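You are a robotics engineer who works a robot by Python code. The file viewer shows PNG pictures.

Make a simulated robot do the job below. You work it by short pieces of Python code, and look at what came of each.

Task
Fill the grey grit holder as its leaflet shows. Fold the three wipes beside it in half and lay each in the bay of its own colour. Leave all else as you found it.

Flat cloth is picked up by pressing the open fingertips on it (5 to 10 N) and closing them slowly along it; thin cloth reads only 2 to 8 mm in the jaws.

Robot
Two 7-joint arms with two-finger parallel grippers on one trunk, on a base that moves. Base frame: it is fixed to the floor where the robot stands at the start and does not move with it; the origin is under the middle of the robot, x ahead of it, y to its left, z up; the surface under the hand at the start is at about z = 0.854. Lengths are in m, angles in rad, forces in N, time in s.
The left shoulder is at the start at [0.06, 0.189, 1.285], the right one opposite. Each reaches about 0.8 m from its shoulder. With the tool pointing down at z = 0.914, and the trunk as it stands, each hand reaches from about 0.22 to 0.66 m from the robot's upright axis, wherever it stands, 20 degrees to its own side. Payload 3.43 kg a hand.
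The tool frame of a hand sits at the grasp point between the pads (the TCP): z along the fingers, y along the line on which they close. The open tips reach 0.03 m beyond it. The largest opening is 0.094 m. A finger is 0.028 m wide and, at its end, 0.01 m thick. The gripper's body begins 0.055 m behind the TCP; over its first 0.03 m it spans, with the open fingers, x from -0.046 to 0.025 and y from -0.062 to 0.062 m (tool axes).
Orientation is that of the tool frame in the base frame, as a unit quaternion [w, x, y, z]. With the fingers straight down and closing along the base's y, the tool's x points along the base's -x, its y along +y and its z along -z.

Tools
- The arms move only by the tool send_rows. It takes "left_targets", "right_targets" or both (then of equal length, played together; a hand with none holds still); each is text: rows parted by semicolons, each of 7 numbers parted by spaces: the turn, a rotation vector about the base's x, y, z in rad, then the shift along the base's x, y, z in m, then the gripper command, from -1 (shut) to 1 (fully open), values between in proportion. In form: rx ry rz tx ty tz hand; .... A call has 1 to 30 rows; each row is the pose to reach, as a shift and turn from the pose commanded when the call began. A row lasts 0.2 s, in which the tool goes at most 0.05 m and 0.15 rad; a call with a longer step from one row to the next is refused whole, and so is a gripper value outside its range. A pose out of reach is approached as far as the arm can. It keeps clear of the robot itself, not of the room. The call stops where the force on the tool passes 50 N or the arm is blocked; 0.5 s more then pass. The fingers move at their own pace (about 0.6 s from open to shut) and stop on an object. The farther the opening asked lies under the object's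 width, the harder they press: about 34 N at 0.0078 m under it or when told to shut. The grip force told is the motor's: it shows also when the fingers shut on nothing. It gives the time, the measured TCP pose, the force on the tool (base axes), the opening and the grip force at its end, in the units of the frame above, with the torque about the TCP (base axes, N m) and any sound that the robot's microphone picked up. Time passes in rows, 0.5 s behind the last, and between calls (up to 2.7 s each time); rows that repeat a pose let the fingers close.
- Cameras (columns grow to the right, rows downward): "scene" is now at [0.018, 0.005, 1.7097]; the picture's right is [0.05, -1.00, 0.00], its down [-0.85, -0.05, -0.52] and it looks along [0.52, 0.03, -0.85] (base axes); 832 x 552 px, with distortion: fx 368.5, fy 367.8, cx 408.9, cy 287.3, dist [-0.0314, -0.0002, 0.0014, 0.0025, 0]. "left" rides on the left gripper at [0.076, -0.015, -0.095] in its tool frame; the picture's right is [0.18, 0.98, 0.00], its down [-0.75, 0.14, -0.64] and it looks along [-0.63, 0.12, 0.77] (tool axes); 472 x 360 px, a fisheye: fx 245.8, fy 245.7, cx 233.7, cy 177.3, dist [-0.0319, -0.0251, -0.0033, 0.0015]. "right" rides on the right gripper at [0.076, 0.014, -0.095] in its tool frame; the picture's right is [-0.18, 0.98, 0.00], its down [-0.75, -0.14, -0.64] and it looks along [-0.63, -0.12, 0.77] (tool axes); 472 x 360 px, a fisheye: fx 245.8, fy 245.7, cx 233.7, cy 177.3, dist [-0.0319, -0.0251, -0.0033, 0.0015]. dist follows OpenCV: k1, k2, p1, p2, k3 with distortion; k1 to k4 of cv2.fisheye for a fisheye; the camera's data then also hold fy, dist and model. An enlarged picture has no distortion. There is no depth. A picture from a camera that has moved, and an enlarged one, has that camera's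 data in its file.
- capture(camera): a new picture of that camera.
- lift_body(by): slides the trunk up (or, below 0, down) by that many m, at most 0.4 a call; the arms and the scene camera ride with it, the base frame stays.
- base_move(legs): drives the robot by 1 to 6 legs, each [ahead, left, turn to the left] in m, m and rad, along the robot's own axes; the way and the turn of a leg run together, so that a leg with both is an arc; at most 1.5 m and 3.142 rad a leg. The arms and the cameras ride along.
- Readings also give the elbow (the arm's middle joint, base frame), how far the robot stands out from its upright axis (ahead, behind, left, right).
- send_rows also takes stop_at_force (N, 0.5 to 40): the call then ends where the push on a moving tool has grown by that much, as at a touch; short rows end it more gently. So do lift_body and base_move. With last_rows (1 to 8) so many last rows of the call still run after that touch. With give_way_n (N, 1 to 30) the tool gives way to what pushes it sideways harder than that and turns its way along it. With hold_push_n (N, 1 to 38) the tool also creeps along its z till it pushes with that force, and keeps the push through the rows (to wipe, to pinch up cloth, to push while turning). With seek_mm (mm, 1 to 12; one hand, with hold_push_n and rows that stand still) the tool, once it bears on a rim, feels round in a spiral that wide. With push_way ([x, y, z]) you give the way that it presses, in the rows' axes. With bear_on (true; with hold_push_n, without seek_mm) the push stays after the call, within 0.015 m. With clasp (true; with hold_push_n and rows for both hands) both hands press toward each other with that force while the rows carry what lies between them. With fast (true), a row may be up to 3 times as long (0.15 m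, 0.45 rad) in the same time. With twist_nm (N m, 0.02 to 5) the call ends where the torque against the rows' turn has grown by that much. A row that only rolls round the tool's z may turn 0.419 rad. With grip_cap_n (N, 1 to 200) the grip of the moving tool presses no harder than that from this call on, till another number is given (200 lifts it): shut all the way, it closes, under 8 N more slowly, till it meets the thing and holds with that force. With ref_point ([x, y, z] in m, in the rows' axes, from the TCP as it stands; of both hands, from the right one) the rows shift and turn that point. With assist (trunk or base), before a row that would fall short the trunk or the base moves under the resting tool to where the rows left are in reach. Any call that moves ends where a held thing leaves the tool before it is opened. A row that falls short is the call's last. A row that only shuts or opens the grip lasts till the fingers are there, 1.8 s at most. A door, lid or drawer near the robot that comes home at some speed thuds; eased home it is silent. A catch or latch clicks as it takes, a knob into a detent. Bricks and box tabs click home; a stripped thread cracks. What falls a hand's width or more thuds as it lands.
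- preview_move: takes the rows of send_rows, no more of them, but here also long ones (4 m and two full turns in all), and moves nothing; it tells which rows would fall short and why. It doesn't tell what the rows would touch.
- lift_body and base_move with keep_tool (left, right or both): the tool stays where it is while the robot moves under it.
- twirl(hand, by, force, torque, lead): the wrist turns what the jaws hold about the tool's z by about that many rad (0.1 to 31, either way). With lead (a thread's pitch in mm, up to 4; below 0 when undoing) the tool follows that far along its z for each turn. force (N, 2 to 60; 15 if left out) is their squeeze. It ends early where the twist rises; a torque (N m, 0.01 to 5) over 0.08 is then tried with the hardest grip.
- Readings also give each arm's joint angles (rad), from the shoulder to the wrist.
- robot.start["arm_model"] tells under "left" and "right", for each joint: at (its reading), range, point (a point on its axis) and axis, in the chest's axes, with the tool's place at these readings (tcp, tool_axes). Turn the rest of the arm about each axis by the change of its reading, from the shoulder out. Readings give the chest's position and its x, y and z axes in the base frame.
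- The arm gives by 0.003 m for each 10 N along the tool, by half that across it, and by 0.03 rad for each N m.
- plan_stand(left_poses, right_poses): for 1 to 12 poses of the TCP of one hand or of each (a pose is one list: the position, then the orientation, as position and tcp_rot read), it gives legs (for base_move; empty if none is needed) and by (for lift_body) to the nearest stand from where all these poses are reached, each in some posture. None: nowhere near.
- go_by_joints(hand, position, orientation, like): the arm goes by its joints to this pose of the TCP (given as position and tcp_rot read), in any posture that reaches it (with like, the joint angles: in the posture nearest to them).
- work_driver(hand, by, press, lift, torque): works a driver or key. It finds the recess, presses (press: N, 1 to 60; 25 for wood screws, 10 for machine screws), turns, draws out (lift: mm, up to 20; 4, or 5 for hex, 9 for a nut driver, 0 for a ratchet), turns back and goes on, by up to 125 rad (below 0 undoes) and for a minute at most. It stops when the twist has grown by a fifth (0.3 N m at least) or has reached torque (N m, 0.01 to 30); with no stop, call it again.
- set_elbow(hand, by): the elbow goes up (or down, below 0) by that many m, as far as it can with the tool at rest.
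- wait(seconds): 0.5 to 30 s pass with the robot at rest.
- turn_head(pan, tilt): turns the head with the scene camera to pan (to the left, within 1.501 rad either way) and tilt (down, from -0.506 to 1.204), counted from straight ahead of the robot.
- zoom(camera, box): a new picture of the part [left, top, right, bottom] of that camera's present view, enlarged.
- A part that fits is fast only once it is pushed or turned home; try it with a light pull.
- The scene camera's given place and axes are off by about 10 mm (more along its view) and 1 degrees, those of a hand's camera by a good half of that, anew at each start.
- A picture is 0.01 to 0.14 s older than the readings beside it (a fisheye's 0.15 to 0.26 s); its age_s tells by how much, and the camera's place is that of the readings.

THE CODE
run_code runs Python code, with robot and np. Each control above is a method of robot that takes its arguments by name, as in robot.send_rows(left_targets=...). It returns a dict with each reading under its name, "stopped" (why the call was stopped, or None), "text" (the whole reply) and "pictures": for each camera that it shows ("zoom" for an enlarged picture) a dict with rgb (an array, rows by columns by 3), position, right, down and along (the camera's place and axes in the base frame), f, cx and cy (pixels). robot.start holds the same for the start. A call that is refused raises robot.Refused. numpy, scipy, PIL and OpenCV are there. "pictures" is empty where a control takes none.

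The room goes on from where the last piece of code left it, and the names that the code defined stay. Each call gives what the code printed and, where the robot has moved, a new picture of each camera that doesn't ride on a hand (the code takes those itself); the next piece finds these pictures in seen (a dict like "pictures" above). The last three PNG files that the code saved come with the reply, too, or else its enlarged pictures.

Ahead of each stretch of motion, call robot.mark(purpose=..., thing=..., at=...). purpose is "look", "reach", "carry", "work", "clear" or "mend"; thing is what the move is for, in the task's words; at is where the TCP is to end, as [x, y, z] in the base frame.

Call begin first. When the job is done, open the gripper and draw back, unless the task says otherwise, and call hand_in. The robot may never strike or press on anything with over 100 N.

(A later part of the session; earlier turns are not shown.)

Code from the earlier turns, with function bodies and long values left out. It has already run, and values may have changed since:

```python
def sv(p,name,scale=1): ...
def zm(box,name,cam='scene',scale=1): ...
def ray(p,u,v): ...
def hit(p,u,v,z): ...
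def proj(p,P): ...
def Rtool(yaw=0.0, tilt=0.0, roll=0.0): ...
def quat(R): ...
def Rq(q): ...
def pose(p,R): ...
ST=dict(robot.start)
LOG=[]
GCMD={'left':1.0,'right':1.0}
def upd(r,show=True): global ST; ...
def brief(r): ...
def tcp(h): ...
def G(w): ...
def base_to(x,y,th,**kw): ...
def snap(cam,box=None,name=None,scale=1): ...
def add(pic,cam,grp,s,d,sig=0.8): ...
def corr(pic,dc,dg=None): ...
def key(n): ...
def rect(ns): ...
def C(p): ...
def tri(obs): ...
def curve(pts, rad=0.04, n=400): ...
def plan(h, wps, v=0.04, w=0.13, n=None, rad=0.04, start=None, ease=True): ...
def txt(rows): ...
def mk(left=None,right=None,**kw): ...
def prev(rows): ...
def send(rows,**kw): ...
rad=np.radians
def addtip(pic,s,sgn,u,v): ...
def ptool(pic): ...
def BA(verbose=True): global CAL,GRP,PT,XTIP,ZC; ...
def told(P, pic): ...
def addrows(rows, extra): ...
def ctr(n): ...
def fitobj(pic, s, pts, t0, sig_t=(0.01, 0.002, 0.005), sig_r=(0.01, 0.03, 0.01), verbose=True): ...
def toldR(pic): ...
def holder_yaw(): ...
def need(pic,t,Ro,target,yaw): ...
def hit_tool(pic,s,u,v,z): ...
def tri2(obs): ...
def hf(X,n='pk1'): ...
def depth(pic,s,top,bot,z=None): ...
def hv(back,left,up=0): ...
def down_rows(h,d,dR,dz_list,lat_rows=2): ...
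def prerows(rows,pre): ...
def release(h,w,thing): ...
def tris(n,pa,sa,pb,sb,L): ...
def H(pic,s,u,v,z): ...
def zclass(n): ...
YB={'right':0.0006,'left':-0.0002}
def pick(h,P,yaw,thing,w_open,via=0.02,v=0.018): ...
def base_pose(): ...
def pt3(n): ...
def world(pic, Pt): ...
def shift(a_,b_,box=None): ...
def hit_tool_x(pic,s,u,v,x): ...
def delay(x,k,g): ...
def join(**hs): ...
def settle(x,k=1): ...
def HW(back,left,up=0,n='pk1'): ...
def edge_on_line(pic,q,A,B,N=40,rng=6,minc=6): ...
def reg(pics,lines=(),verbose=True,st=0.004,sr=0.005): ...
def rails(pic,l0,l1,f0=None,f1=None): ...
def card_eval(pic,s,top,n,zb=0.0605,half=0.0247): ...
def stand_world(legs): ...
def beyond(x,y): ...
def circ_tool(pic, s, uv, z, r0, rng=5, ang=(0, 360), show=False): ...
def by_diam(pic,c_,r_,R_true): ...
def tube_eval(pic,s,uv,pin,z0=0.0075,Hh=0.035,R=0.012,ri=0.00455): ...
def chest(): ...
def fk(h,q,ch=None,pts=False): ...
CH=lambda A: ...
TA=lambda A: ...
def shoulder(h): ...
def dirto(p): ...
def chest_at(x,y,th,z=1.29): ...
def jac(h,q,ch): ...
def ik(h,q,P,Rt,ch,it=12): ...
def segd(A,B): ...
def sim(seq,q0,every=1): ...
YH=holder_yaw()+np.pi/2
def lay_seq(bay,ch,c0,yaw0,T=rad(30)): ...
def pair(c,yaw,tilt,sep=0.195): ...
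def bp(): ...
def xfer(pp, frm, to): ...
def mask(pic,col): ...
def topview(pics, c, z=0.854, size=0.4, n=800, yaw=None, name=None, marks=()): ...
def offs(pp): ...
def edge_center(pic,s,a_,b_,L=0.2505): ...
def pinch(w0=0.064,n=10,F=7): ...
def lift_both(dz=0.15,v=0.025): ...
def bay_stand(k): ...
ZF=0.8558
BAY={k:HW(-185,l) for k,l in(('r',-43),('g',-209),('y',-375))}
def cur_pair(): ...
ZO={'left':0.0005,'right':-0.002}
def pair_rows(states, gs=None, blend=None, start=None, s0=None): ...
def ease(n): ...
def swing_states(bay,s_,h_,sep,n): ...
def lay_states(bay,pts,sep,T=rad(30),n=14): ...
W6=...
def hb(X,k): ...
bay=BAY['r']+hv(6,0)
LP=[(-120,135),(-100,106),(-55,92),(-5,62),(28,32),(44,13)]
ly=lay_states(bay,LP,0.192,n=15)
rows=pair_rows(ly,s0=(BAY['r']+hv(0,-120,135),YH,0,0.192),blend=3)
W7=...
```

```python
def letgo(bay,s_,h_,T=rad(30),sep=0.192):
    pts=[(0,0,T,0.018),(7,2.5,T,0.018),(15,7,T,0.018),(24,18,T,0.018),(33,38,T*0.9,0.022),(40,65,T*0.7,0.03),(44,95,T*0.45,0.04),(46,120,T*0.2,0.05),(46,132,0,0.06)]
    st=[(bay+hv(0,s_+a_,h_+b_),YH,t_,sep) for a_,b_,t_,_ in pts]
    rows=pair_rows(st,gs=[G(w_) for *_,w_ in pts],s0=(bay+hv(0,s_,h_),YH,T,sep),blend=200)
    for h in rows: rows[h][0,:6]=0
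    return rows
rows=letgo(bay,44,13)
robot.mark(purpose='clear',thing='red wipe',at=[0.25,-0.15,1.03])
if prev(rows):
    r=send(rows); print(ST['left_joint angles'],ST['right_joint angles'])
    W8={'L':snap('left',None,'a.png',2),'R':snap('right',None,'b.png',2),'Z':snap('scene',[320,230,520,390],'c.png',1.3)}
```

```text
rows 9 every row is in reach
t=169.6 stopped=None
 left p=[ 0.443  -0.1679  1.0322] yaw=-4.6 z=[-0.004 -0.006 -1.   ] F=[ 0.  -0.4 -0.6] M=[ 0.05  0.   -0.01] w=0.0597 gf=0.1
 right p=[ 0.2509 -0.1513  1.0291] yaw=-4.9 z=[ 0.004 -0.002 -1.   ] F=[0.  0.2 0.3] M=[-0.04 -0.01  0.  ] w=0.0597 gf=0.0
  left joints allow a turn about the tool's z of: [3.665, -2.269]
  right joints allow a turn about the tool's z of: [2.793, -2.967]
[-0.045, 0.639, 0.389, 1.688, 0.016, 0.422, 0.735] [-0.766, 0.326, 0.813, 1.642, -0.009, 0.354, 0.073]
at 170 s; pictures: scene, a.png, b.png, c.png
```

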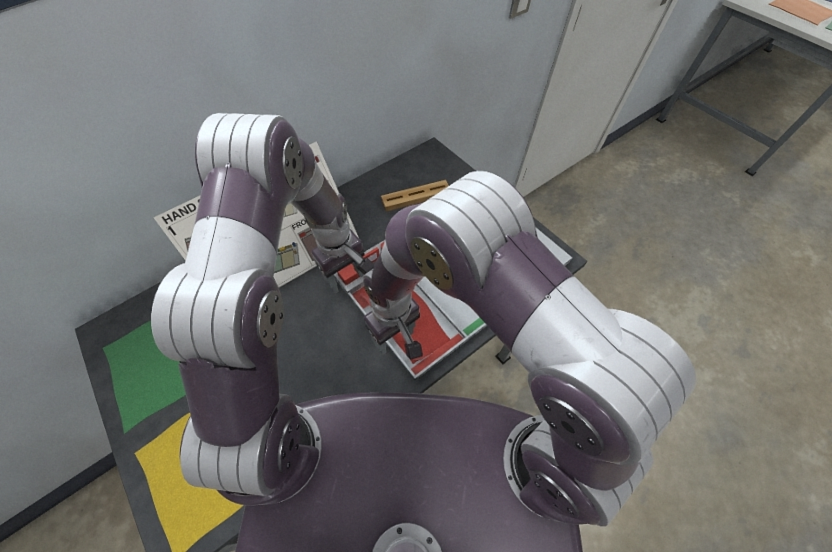

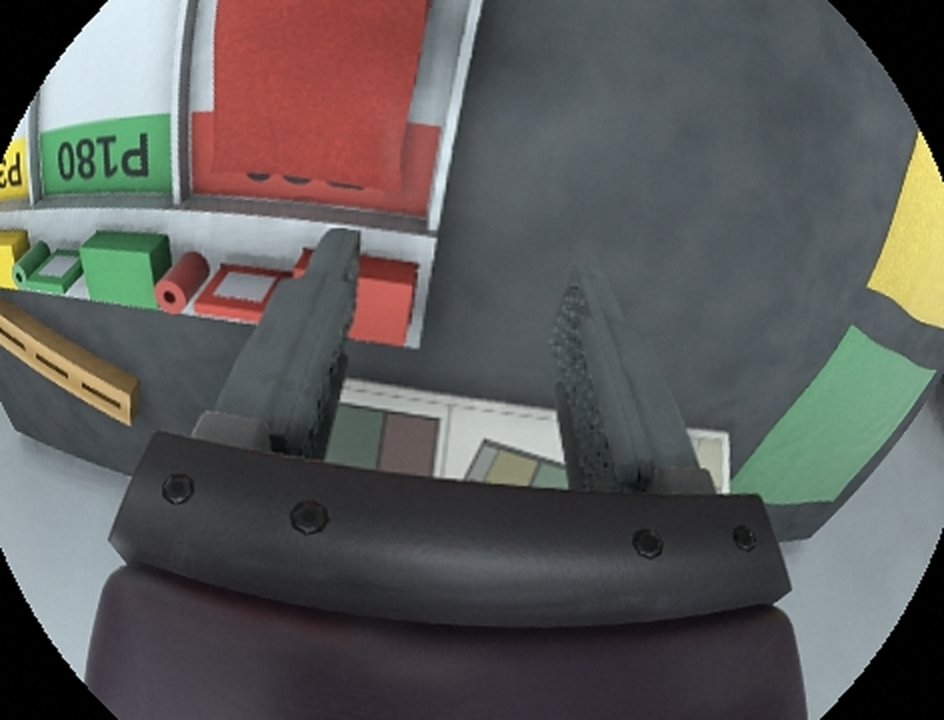

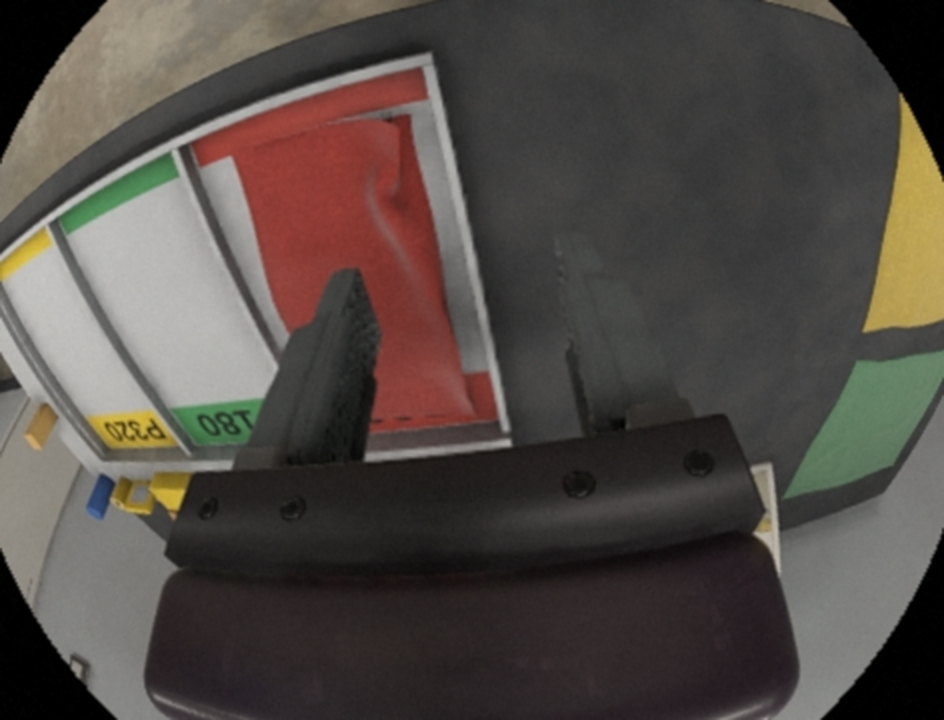

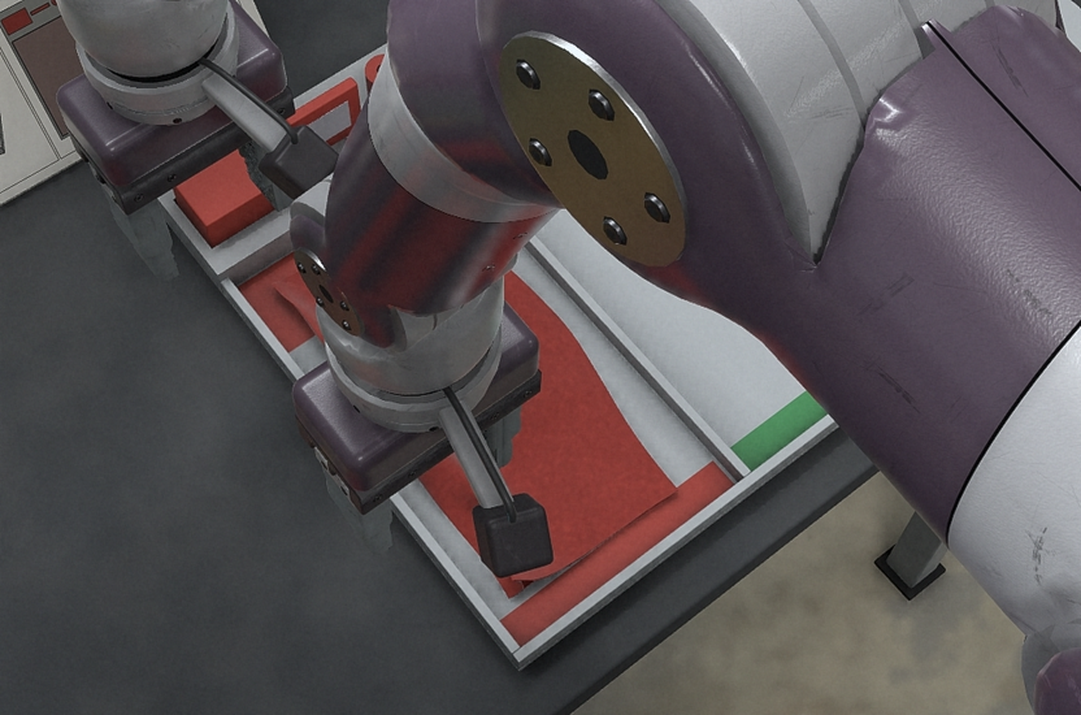

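```python
W8['R2']=snap('right',[150,40,240,130],'a.png',2); W8['R3']=snap('right',[100,30,290,220],'b.png',2); W8['L2']=snap('left',[90,0,240,110],'c.png',2)
for nm,pic,L in(('R',W8['R'],[(233,157),(411,114),(399,125),(473,415)]),('L',W8['L'],[(215,171),(402,191)])):
    print(nm,[hb(H(pic,2,*uv,ZF+0.002),'r') for uv in L])
```

```text
R [array([-127.,  -50.,    2.]), array([-121.,   65.,    2.]), array([-116.,   56.,    2.]), array([123.,  56.,   2.])]
L [array([129., -65.,   2.]), array([131.,  56.,   2.])]
at 170 s; pictures: a.png, b.png, c.png
```

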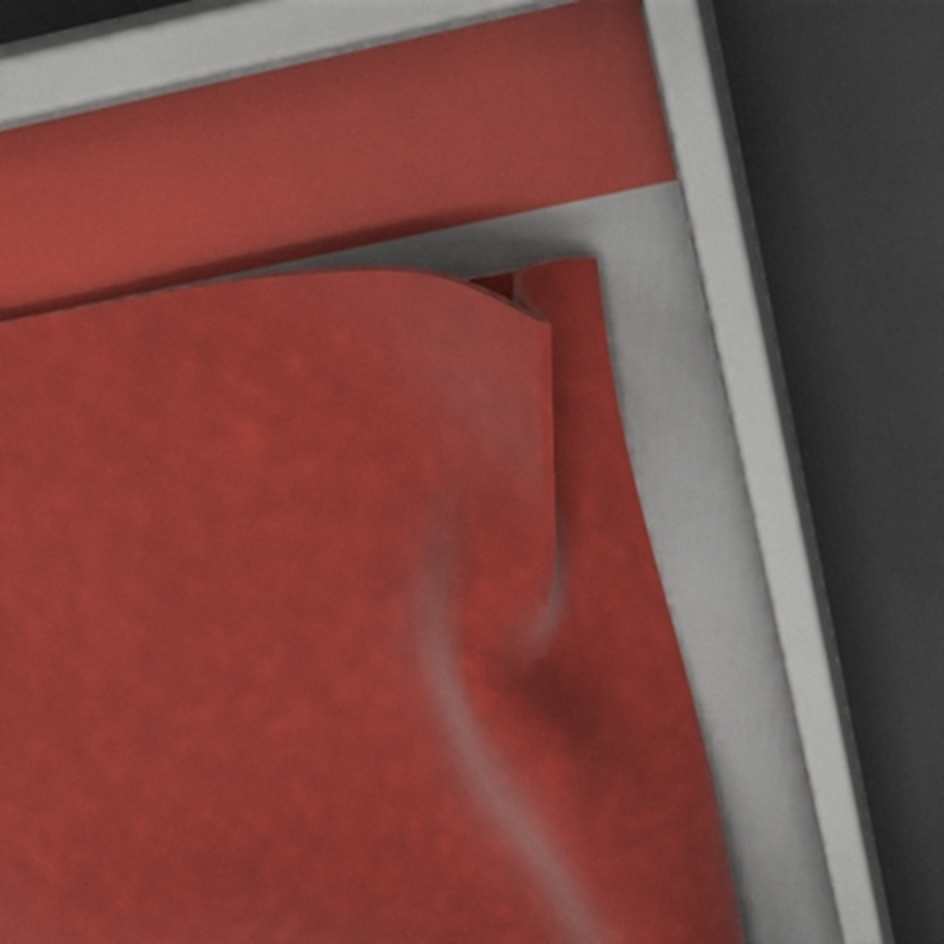

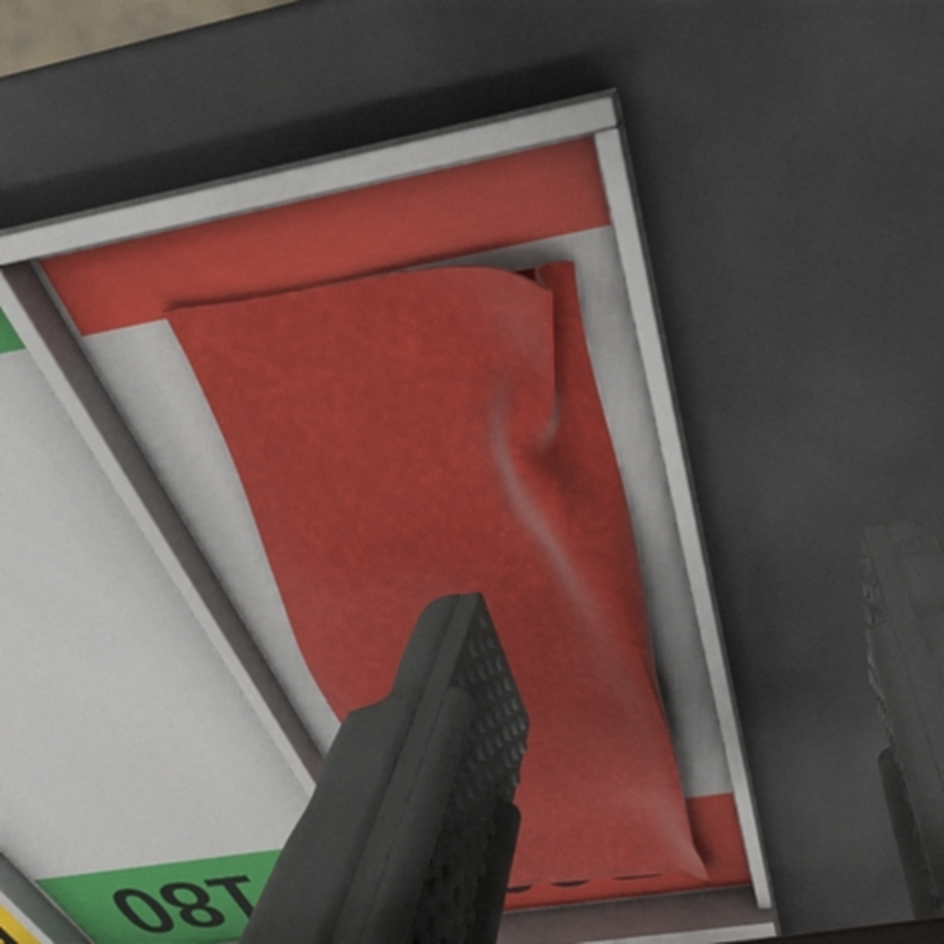

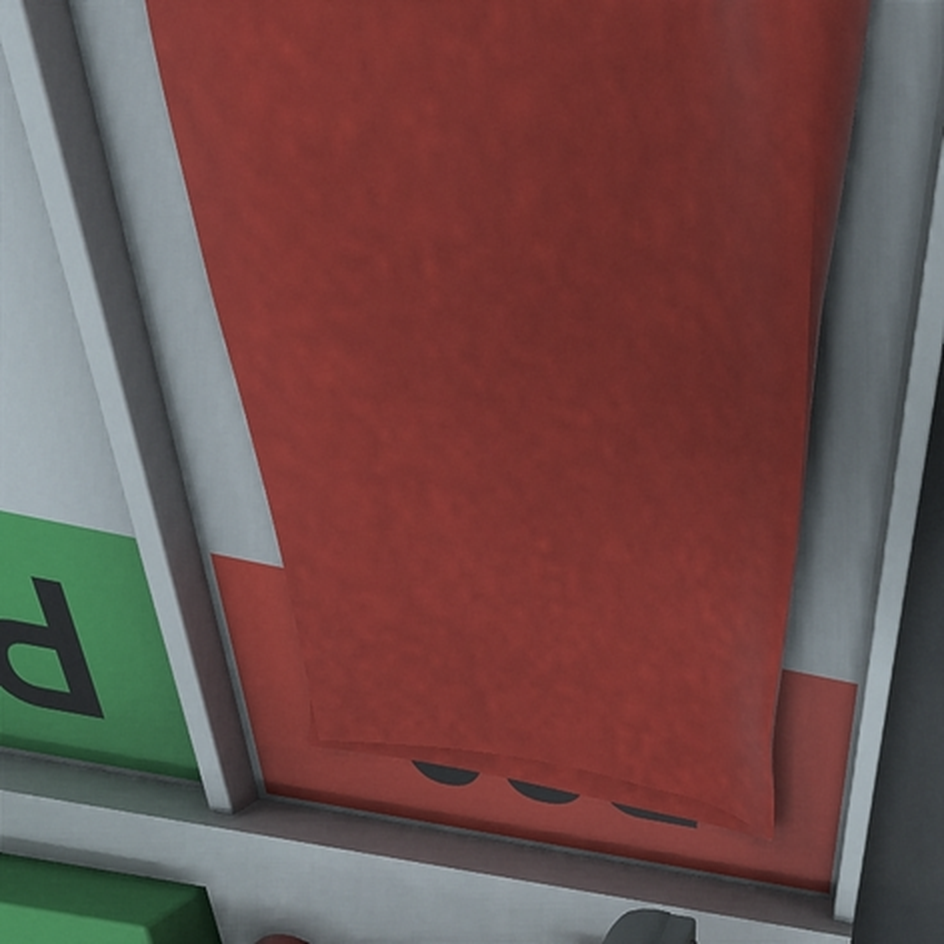

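```python
p=snap('scene',None,'a.png',1.5)
print(ST.keys())
print(bp(), ZO, YB)
print({k:v for k,v in ST.items() if k not in('pictures','arm_model','text')})
```

```text
dict_keys(['stopped', 'text', 'clock', 'left_position', 'left_tcp_rot', 'left_wrist_force', 'left_moment', 'left_gripper_width', 'left_gripper_force', 'left_joint angles', 'left_elbow', 'right_position', 'right_tcp_rot', 'right_wrist_force', 'right_moment', 'right_gripper_width', 'right_gripper_force', 'right_joint angles', 'right_elbow', 'trunk travel left (down, up)', 'robot x, y, heading', 'stands out', 'chest position', 'chest axes', 'head pan, tilt', 'pictures', 'arm_model', "left joints allow a turn about the tool's z of", "right joints allow a turn about the tool's z of", 'left_mean force', 'right_mean force', 'stopped in row 12 (right hand)', 'stopped in row 7 (right hand)', 'stopped in row 8 (right hand)', 'stopped in row 11 (left hand)', 'stopped in row 6 (right hand)', 'stopped in row 9 (right hand)', 'stopped in row 14 (right hand)', 'stopped in row 14 (left hand)', 'stopped in row 12 (left hand)'])
(np.float64(0.004), np.float64(0.0313), np.float64(-0.7852569033641328)) {'left': 0.0005, 'right': -0.002} {'right': 0.0006, 'left': -0.0002}
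{'stopped': None, 'clock': 169.6, 'left_position': [0.443, -0.1679, 1.0322], 'left_tcp_rot': [-0.002, 0.04, 0.999, -0.003], 'left_wrist_force': [0.0, -0.4, -0.6], 'left_moment': [0.05, 0.0, -0.01], 'left_gripper_width': 0.0597, 'left_gripper_force': 0.1, 'left_joint angles': [-0.045, 0.639, 0.389, 1.688, 0.016, 0.422, 0.735], 'left_elbow': [0.346, -0.0599, 1.471], 'right_position': [0.2509, -0.1513, 1.0291], 'right_tcp_rot': [0.002, 0.043, 0.999, -0.001], 'right_wrist_force': [0.0, 0.2, 0.3], 'right_moment': [-0.04, -0.01, 0.0], 'right_gripper_width': 0.0597, 'right_gripper_force': 0.0, 'right_joint angles': [-0.766, 0.326, 0.813, 1.642, -0.009, 0.354, 0.073], 'right_elbow': [0.121, -0.147, 1.4761], 'trunk travel left (down, up)': [-0.863, 0.127], 'robot x, y, heading': [0.0007, 0.0359, -0.785], 'stands out': [0.5, 0.26, 0.26, 0.28], 'chest position': [0.004, 0.0313, 1.2903], 'chest axes': [[0.7072, -0.707, -0.0016], [0.707, 0.7072, -0.0002], [0.0013, -0.001, 1.0]], 'head pan, tilt': [0.054, 1.023], "left joints allow a turn about the tool's z of": [3.665, -2.269], "right joints allow a turn about the tool's z of": [2.793, -2.967], 'left_mean force': [0.78, -0.5, 5.12], 'right_mean force': [-0.53, 0.23, 5.66], 'stopped in row 12 (right hand)': "the force on the tool changed by as much as was asked; the commanded pose now lies on the row's line, as far along as the tool got", 'stopped in row 7 (right hand)': "the force on the tool changed by as much as was asked; the commanded pose now lies on the row's line, as far along as the tool got", 'stopped in row 8 (right hand)': "the force on the tool changed by as much as was asked; the commanded pose now lies on the row's line, as far along as the tool got", 'stopped in row 11 (left hand)': "the force on the tool changed by as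 much as was asked; the commanded pose now lies on the row's line, as far along as the tool got", 'stopped in row 6 (right hand)': "the force on the tool changed by as much as was asked; the commanded pose now lies on the row's line, as far along as the tool got", 'stopped in row 9 (right hand)': "the force on the tool changed by as much as was asked; the commanded pose now lies on the row's line, as far along as the tool got", 'stopped in row 14 (right hand)': "the force on the tool changed by as much as was asked; the commanded pose now lies on the row's line, as far along as the tool got", 'stopped in row 14 (left hand)': "the force on the tool changed by as much as was asked; the commanded pose now lies on the row's line, as far along as the tool got", 'stopped in row 12 (left hand)': "the force on the tool changed by as much as was asked; the commanded pose now lies on the row's line, as far along as the tool got"}
at 170 s; pictures: a.png
```

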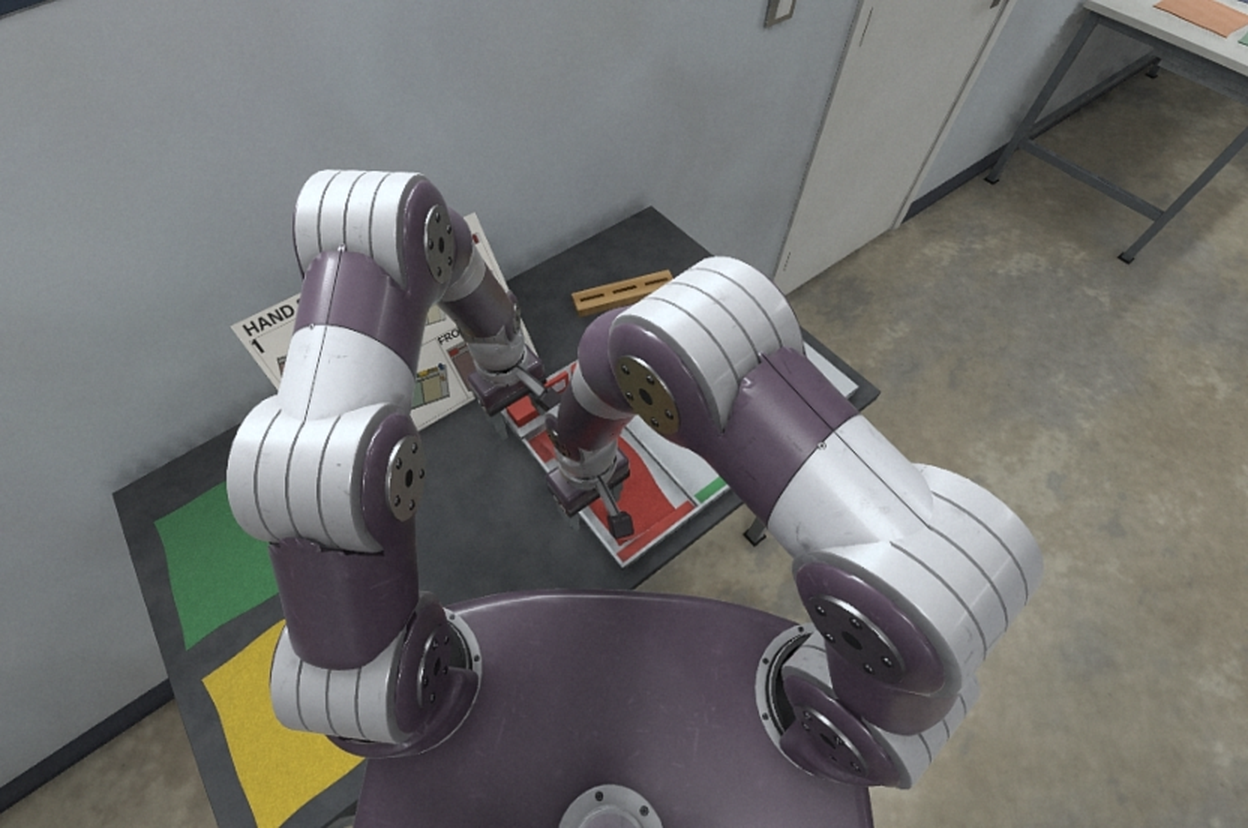

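```python
def arc(frm,to,n=10):
    bx,by,bt=frm; d=np.array([to[0]-bx,to[1]-by]); c_,s_=np.cos(bt),np.sin(bt); d=np.array([c_*d[0]+s_*d[1],-s_*d[0]+c_*d[1]]); t=to[2]-bt
    V=lambda t: np.eye(2) if abs(t)<1e-6 else np.array([[np.sin(t)/t,-(1-np.cos(t))/t],[(1-np.cos(t))/t,np.sin(t)/t]])
    d=np.linalg.solve(V(t),d); out=[]
    for f in np.linspace(0,1,n+1):
        e=V(t*f)@(d*f); out.append((bx+c_*e[0]-s_*e[1],by+s_*e[0]+c_*e[1],bt+t*f))
    return out
PS=(0.18,0.14,rad(-5))
cur={h:tcp(h) for h in('left','right')}
for s in arc(bp(),PS,8):
    q=xfer(cur,bp(),s); print(np.round(s,3),'beyond %.3f'%beyond(*s[:2]),q['left'][0].round(3),q['right'][0].round(3))
```

```text
[ 0.004  0.031 -0.785] beyond -0.172 [ 0.443 -0.168  1.032] [ 0.251 -0.151  1.029]
[ 0.03   0.038 -0.698] beyond -0.147 [ 0.484 -0.122  1.032] [ 0.291 -0.123  1.029]
[ 0.054  0.046 -0.611] beyond -0.123 [ 0.521 -0.074  1.032] [ 0.329 -0.091  1.029]
[ 0.079  0.057 -0.524] beyond -0.100 [ 0.554 -0.022  1.032] [ 0.364 -0.055  1.029]
[ 0.102  0.07  -0.436] beyond -0.078 [0.582 0.033 1.032] [ 0.396 -0.017  1.029]
[ 0.123  0.085 -0.349] beyond -0.058 [0.605 0.09  1.032] [0.424 0.024 1.029]
[ 0.144  0.102 -0.262] beyond -0.039 [0.624 0.149 1.032] [0.449 0.067 1.029]
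[ 0.163  0.12  -0.175] beyond -0.022 [0.637 0.209 1.032] [0.47  0.112 1.029]
[ 0.18   0.14  -0.087] beyond -0.006 [0.644 0.27  1.032] [0.487 0.159 1.029]
at 170 s; pictures: none, as the robot has not moved
```

```python
robot.mark(purpose='reach',thing='green wipe',at=[0.644,0.27,1.032])
r=base_to(*PS)
pg=snap('scene',None,'a.png',1.5)
pl=snap('left',None,'b.png',1.5); pr=snap('right',None,'c.png',1.5)
```

```text
t=172.0 stopped=None
 left p=[0.648  0.2653 1.0322] yaw=35.2 z=[-0.    -0.006 -1.   ] F=[ 0.1 -0.2  0. ] M=[ 0.03  0.01 -0.01] w=0.0597 gf=0.2
 right p=[0.4897 0.1552 1.0296] yaw=35.0 z=[ 0.004 -0.001 -1.   ] F=[0.2 0.4 0.2] M=[-0.05  0.01 -0.01] w=0.0597 gf=0.0
base [0.1809, 0.1393, -0.091] chest [0.1828, 0.1364, 1.2905]
at 172 s; pictures: scene, a.png, b.png, c.png
```

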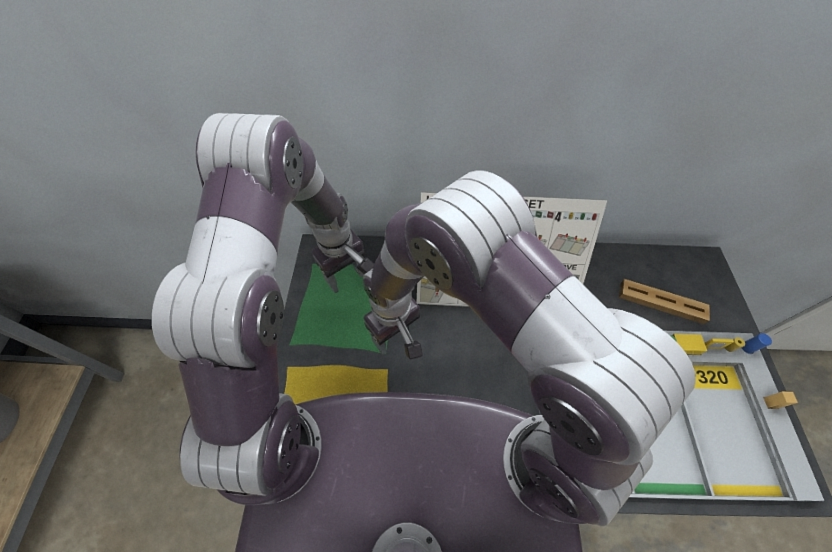

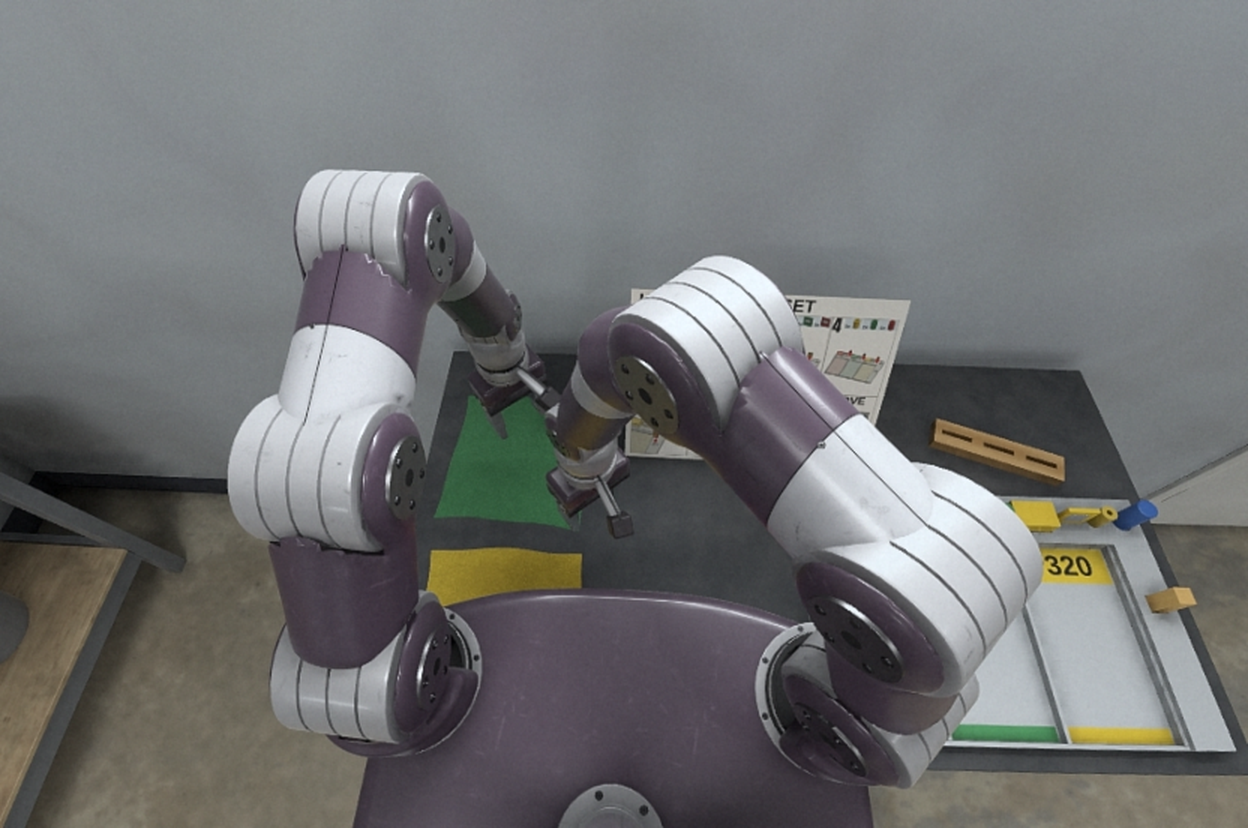

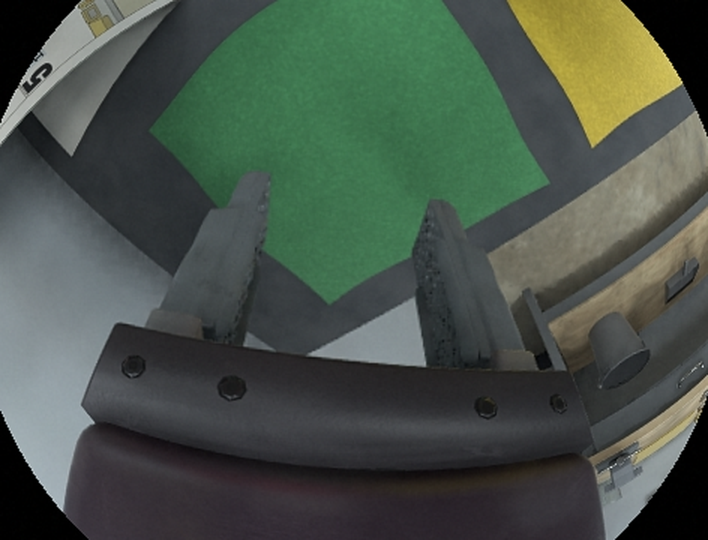

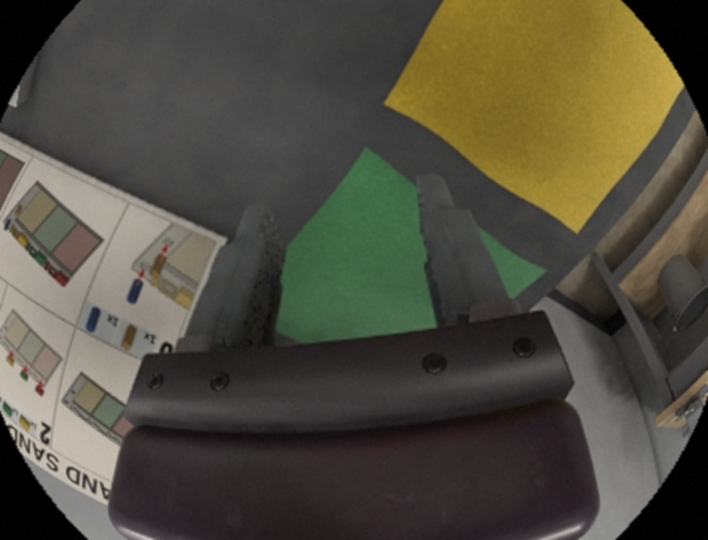

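```python
for nm,pic,pts in(('L',pl,[(149,130),(331,304),(550,184),(592,149)]),('R',pr,[(366,147),(547,271),(384,103),(578,234)]),('S',pg,[(435,516),(570,528),(469,397),(581,554),(430,550)])):
    for u,v in pts: print(nm,(u,v),np.round(H(pic,1.5,u,v,0.854),4))
im,g=topview(pl,(0.658,0.289),name='a.png'); im,g=topview(pr,(0.658,0.289),name='b.png'); im,g=topview(pg,(0.658,0.289),name='c.png')
```

```text
L (149, 130) [0.7702 0.1444 0.854 ]
L (331, 304) [0.8032 0.393  0.854 ]
L (550, 184) [0.5551 0.4283 0.854 ]
L (592, 149) [0.4983 0.4258 0.854 ]
R (366, 147) [0.5099 0.1785 0.854 ]
R (547, 271) [0.5444 0.4246 0.854 ]
R (384, 103) [0.4697 0.1747 0.854 ]
R (578, 234) [0.4867 0.4239 0.854 ]
S (435, 516) [0.5519 0.4311 0.854 ]
S (570, 528) [0.5206 0.2013 0.854 ]
S (469, 397) [0.7937 0.3948 0.854 ]
S (581, 554) [0.4752 0.1836 0.854 ]
S (430, 550) [0.4922 0.4324 0.854 ]
at 172 s; pictures: a.png, b.png, c.png
```

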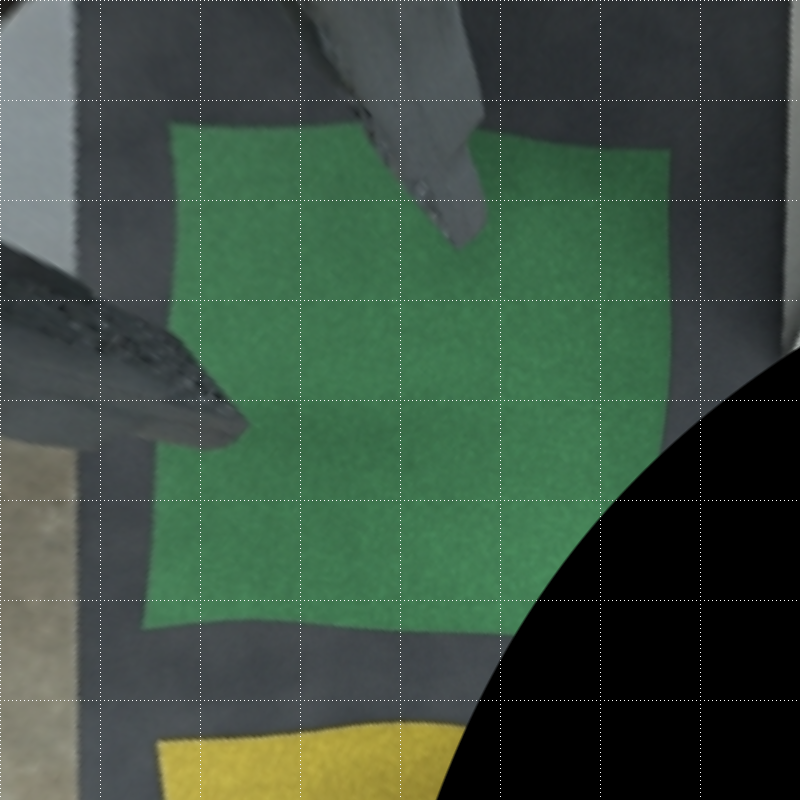

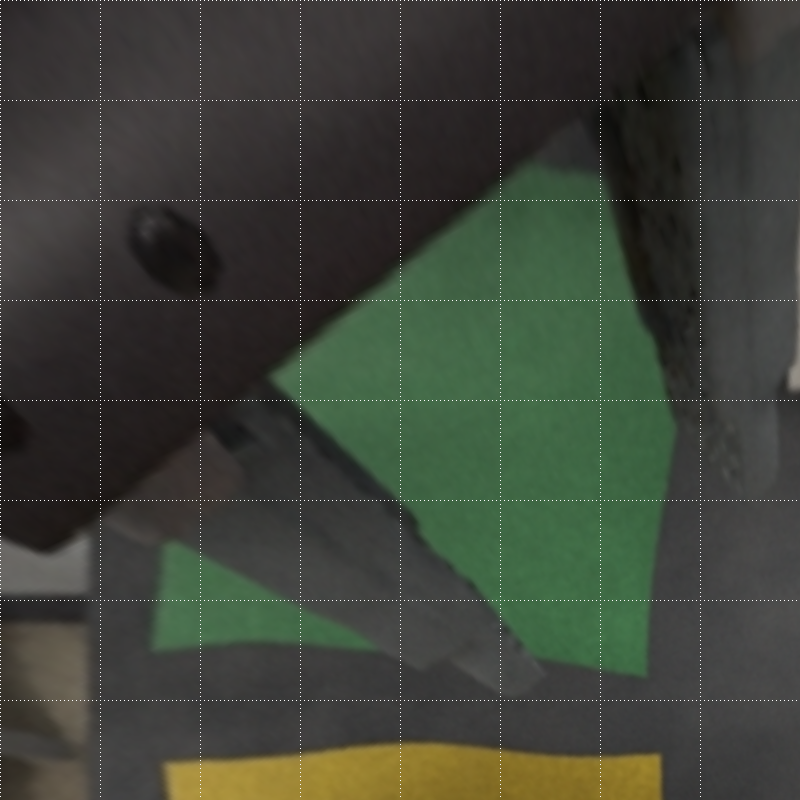

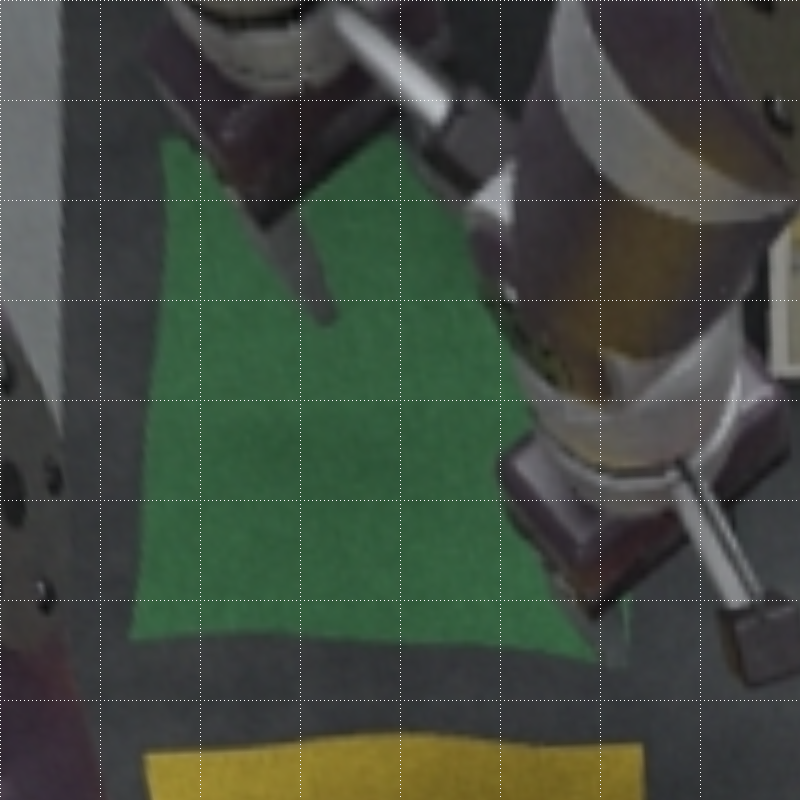

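```python
yw=rad(82.3); Rg=Rtool(yw); W0=0.052
PL=np.array([0.6745,0.380,0.854+0.03+0.010+0.002]); PR=np.array([0.639,0.186,0.854+0.03+0.010-0.001])
rows=mk(left=[(PL+[0,0,0.05],Rg,G(W0)),(PL,None,None)],right=[(PR+[0,0,0.05],Rg,G(W0)),(PR,None,None)],v=0.032,w=0.12)
rows={h:settle(x) for h,x in rows.items()}
if prev(rows):
    robot.mark(purpose='reach',thing='green wipe',at=list(PL))
    send(rows)
    pl=snap('left',None,'b.png',1.5); pr=snap('right',None,'c.png',1.5)
```

```text
rows 12 every row is in reach
t=175.1 stopped=None
 left p=[0.6747 0.3809 0.8958] yaw=82.1 z=[ 0.     0.003 -1.   ] F=[-0.1 -0.3  0.1] M=[ 0.05 -0.02  0.  ] w=0.0536 gf=0.0
 right p=[0.6397 0.1865 0.8924] yaw=82.3 z=[-0.003  0.    -1.   ] F=[0.  0.  0.5] M=[ 0.   -0.02  0.  ] w=0.0536 gf=0.0
  left joints allow a turn about the tool's z of: [4.189, -1.571]
  right joints allow a turn about the tool's z of: [3.84, -2.094]
at 175 s; pictures: scene, b.png, c.png
```

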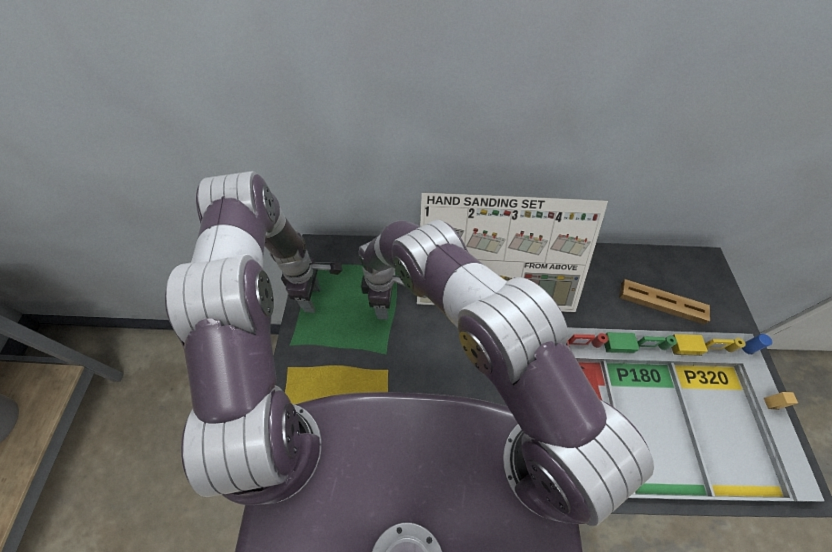

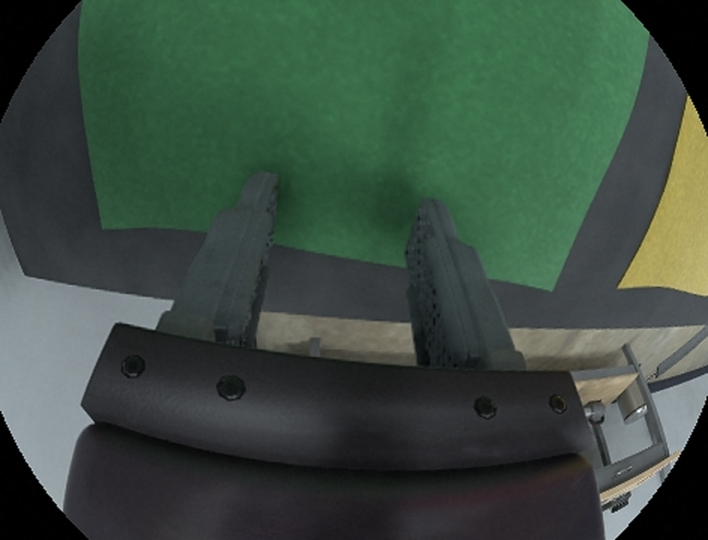

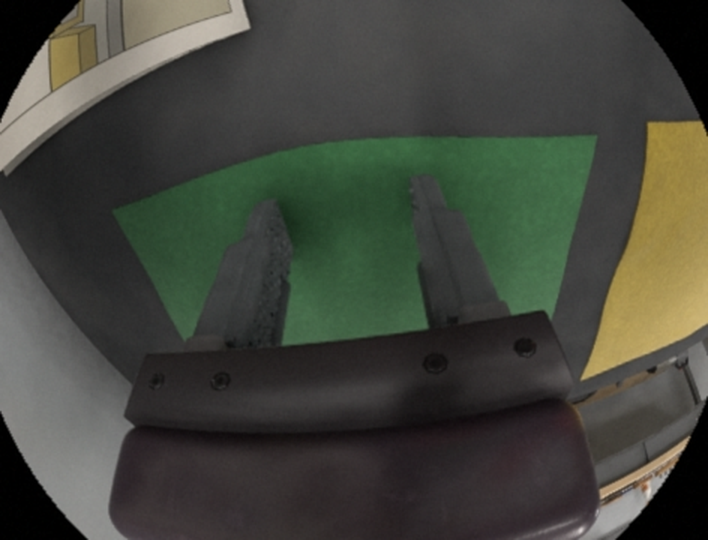

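```python
edge_center(pl,1.5,(101,228),(553,291)); edge_center(pr,1.5,(113,210),(598,135))
for pic,pts in((pl,[(275,245),(400,267)]),(pr,[(280,151),(410,137)])):
    p_,R_=ptool(pic)
    print([ (hit_tool(pic,1.5,u,v,p_[2]-0.854)*1000).round(1) for u,v in pts])
```

```text
left corners [ -35.  -129.9   41.8] [-33.8 124.7  41.8] len 0.2546 mid y -2.4
right corners [  25.7 -123.2   38.4] [ 22.8 123.7  38.4] len 0.2469 mid y -0.3
[array([-30.6, -30.7,  41.8]), array([-32.9,  29.8,  41.8])]
[array([ 31.4, -24.1,  38.4]), array([27.6, 29.7, 38.4])]
at 175 s; pictures: none, as the robot has not moved
```

```python
robot.mark(purpose='work',thing='green wipe',at=list(PL-[0,0,0.01]))
rows={}
for h,dy in(('left',-0.0024),('right',-0.0003)):
    p_,R_=tcp(h); d=R_[:,1]*dy+[0,0,-0.006]
    rows[h]=np.array([[0,0,0,*(d*0.6),GCMD[h]],[0,0,0,*d,GCMD[h]]])
send(rows)
r=pinch(W0,n=9,F=7)
pl=snap('left',None,'b.png',1.5); pr=snap('right',None,'c.png',1.5)
```

```text
t=176.0 stopped=None
 left p=[0.677  0.3804 0.8902] yaw=82.1 z=[ 0.     0.003 -1.   ] F=[ 0.2 -0.3  0.1] M=[0.05 0.02 0.  ] w=0.0536 gf=0.0
 right p=[0.6403 0.1873 0.8864] yaw=82.3 z=[-0.004 -0.001 -1.   ] F=[0.  0.1 0.3] M=[-0.02 -0.02  0.  ] w=0.0536 gf=0.1
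  left joints allow a turn about the tool's z of: [4.189, -1.571]
  right joints allow a turn about the tool's z of: [3.84, -2.094]
t=183.7 stopped=None
 left p=[0.6782 0.3801 0.8829] yaw=82.3 z=[ 0.003  0.003 -1.   ] F=[ 2.1 -2.1  6.6] M=[0.05 0.04 0.02] w=0.0068 gf=6.6
 right p=[0.6407 0.1881 0.8798] yaw=82.1 z=[ 0.003  0.003 -1.   ] F=[-0.2  1.7  8.6] M=[ 0.03 -0.01  0.01] w=0.0027 gf=34.2
  left_mean force: [1.15, -1.78, 6.01]
  right_mean force: [-0.09, 1.37, 6.05]
  left joints allow a turn about the tool's z of: [4.189, -1.571]
  right joints allow a turn about the tool's z of: [3.84, -2.094]
at 184 s; pictures: scene, b.png, c.png
```

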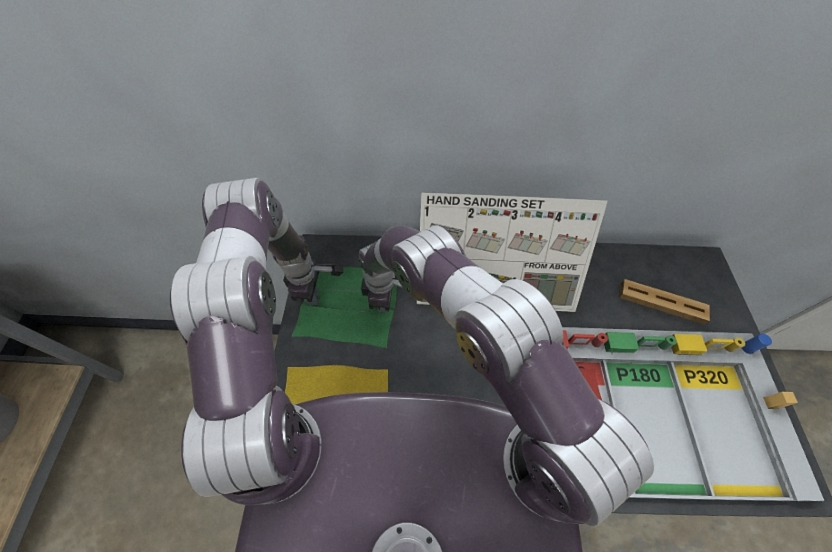

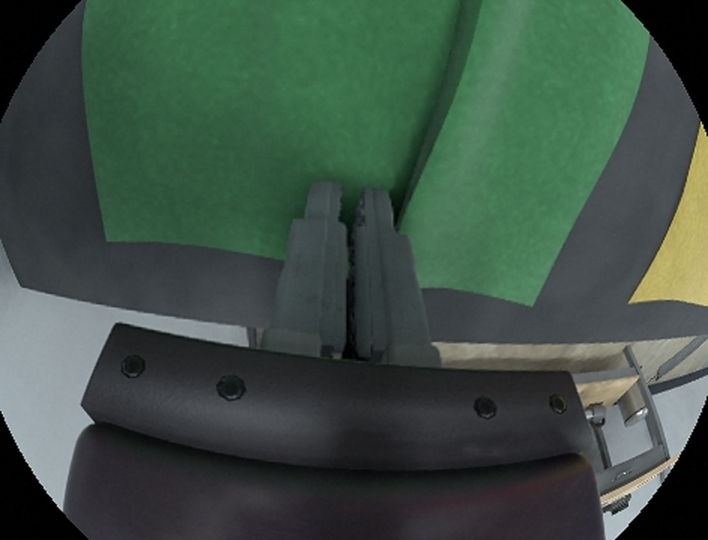

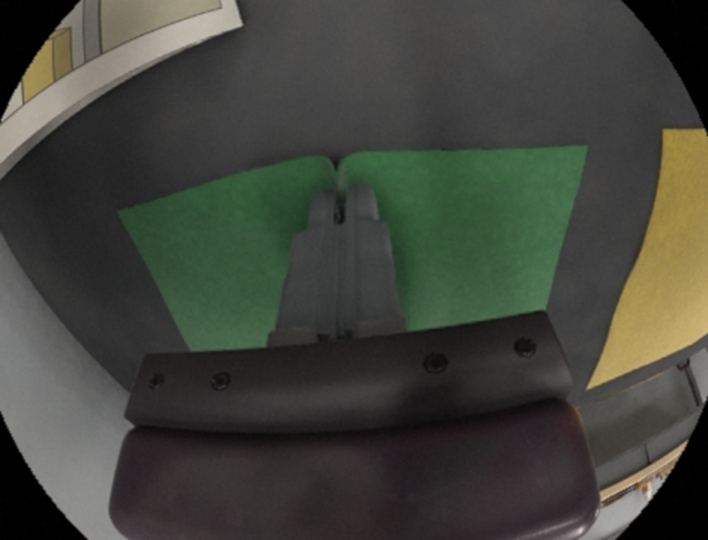

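```python
r=robot.capture(camera='left'); print(r['text'][:1500])
z1=snap('left',(170,80,330,220),'a.png'); z2=snap('scene',(270,240,420,360),'b.png'); z3=snap('right',(170,70,290,170),'c.png')
print(LOG[-1]['text'])
```

```text
taken
clock: 183.7
left_position: [0.6782, 0.3801, 0.8829]
left_tcp_rot: [0.002, -0.658, 0.753, 0.0]
left_wrist_force: [2.1, -2.1, 6.6]
left_mean force: [1.15, -1.78, 6.01]
left_moment: [0.05, 0.04, 0.02]
left_gripper_width: 0.0068
left_gripper_force: 6.6
left_joint angles: [0.23, 1.119, 0.398, 1.304, -0.009, 0.318, 1.304]
left_elbow: [0.5579, 0.362, 1.3341]
right_position: [0.6407, 0.1881, 0.8798]
right_tcp_rot: [0.002, -0.657, 0.754, 0.0]
right_wrist_force: [-0.2, 1.7, 8.6]
right_mean force: [-0.09, 1.37, 6.05]
right_moment: [0.03, -0.01, 0.01]
right_gripper_width: 0.0027
right_gripper_force: 34.2
right_joint angles: [-0.62, 1.21, 0.494, 0.852, 0.002, 0.581, -0.904]
right_elbow: [0.484, 0.096, 1.2919]
left joints allow a turn about the tool's z of: [4.189, -1.571]
right joints allow a turn about the tool's z of: [3.84, -2.094]
trunk travel left (down, up): [-0.863, 0.127]
robot x, y, heading: [0.1809, 0.1392, -0.091]
stands out: [0.52, 0.25, 0.33, 0.28]
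chest position: [0.1834, 0.138, 1.2907]
chest axes: [[0.996, -0.0892, -0.0013], [0.0892, 0.996, -0.0007], [0.0013, 0.0006, 1.0]]
head pan, tilt: [0.054, 1.023]
at 184 s; pictures: a.png, b.png, c.png
```

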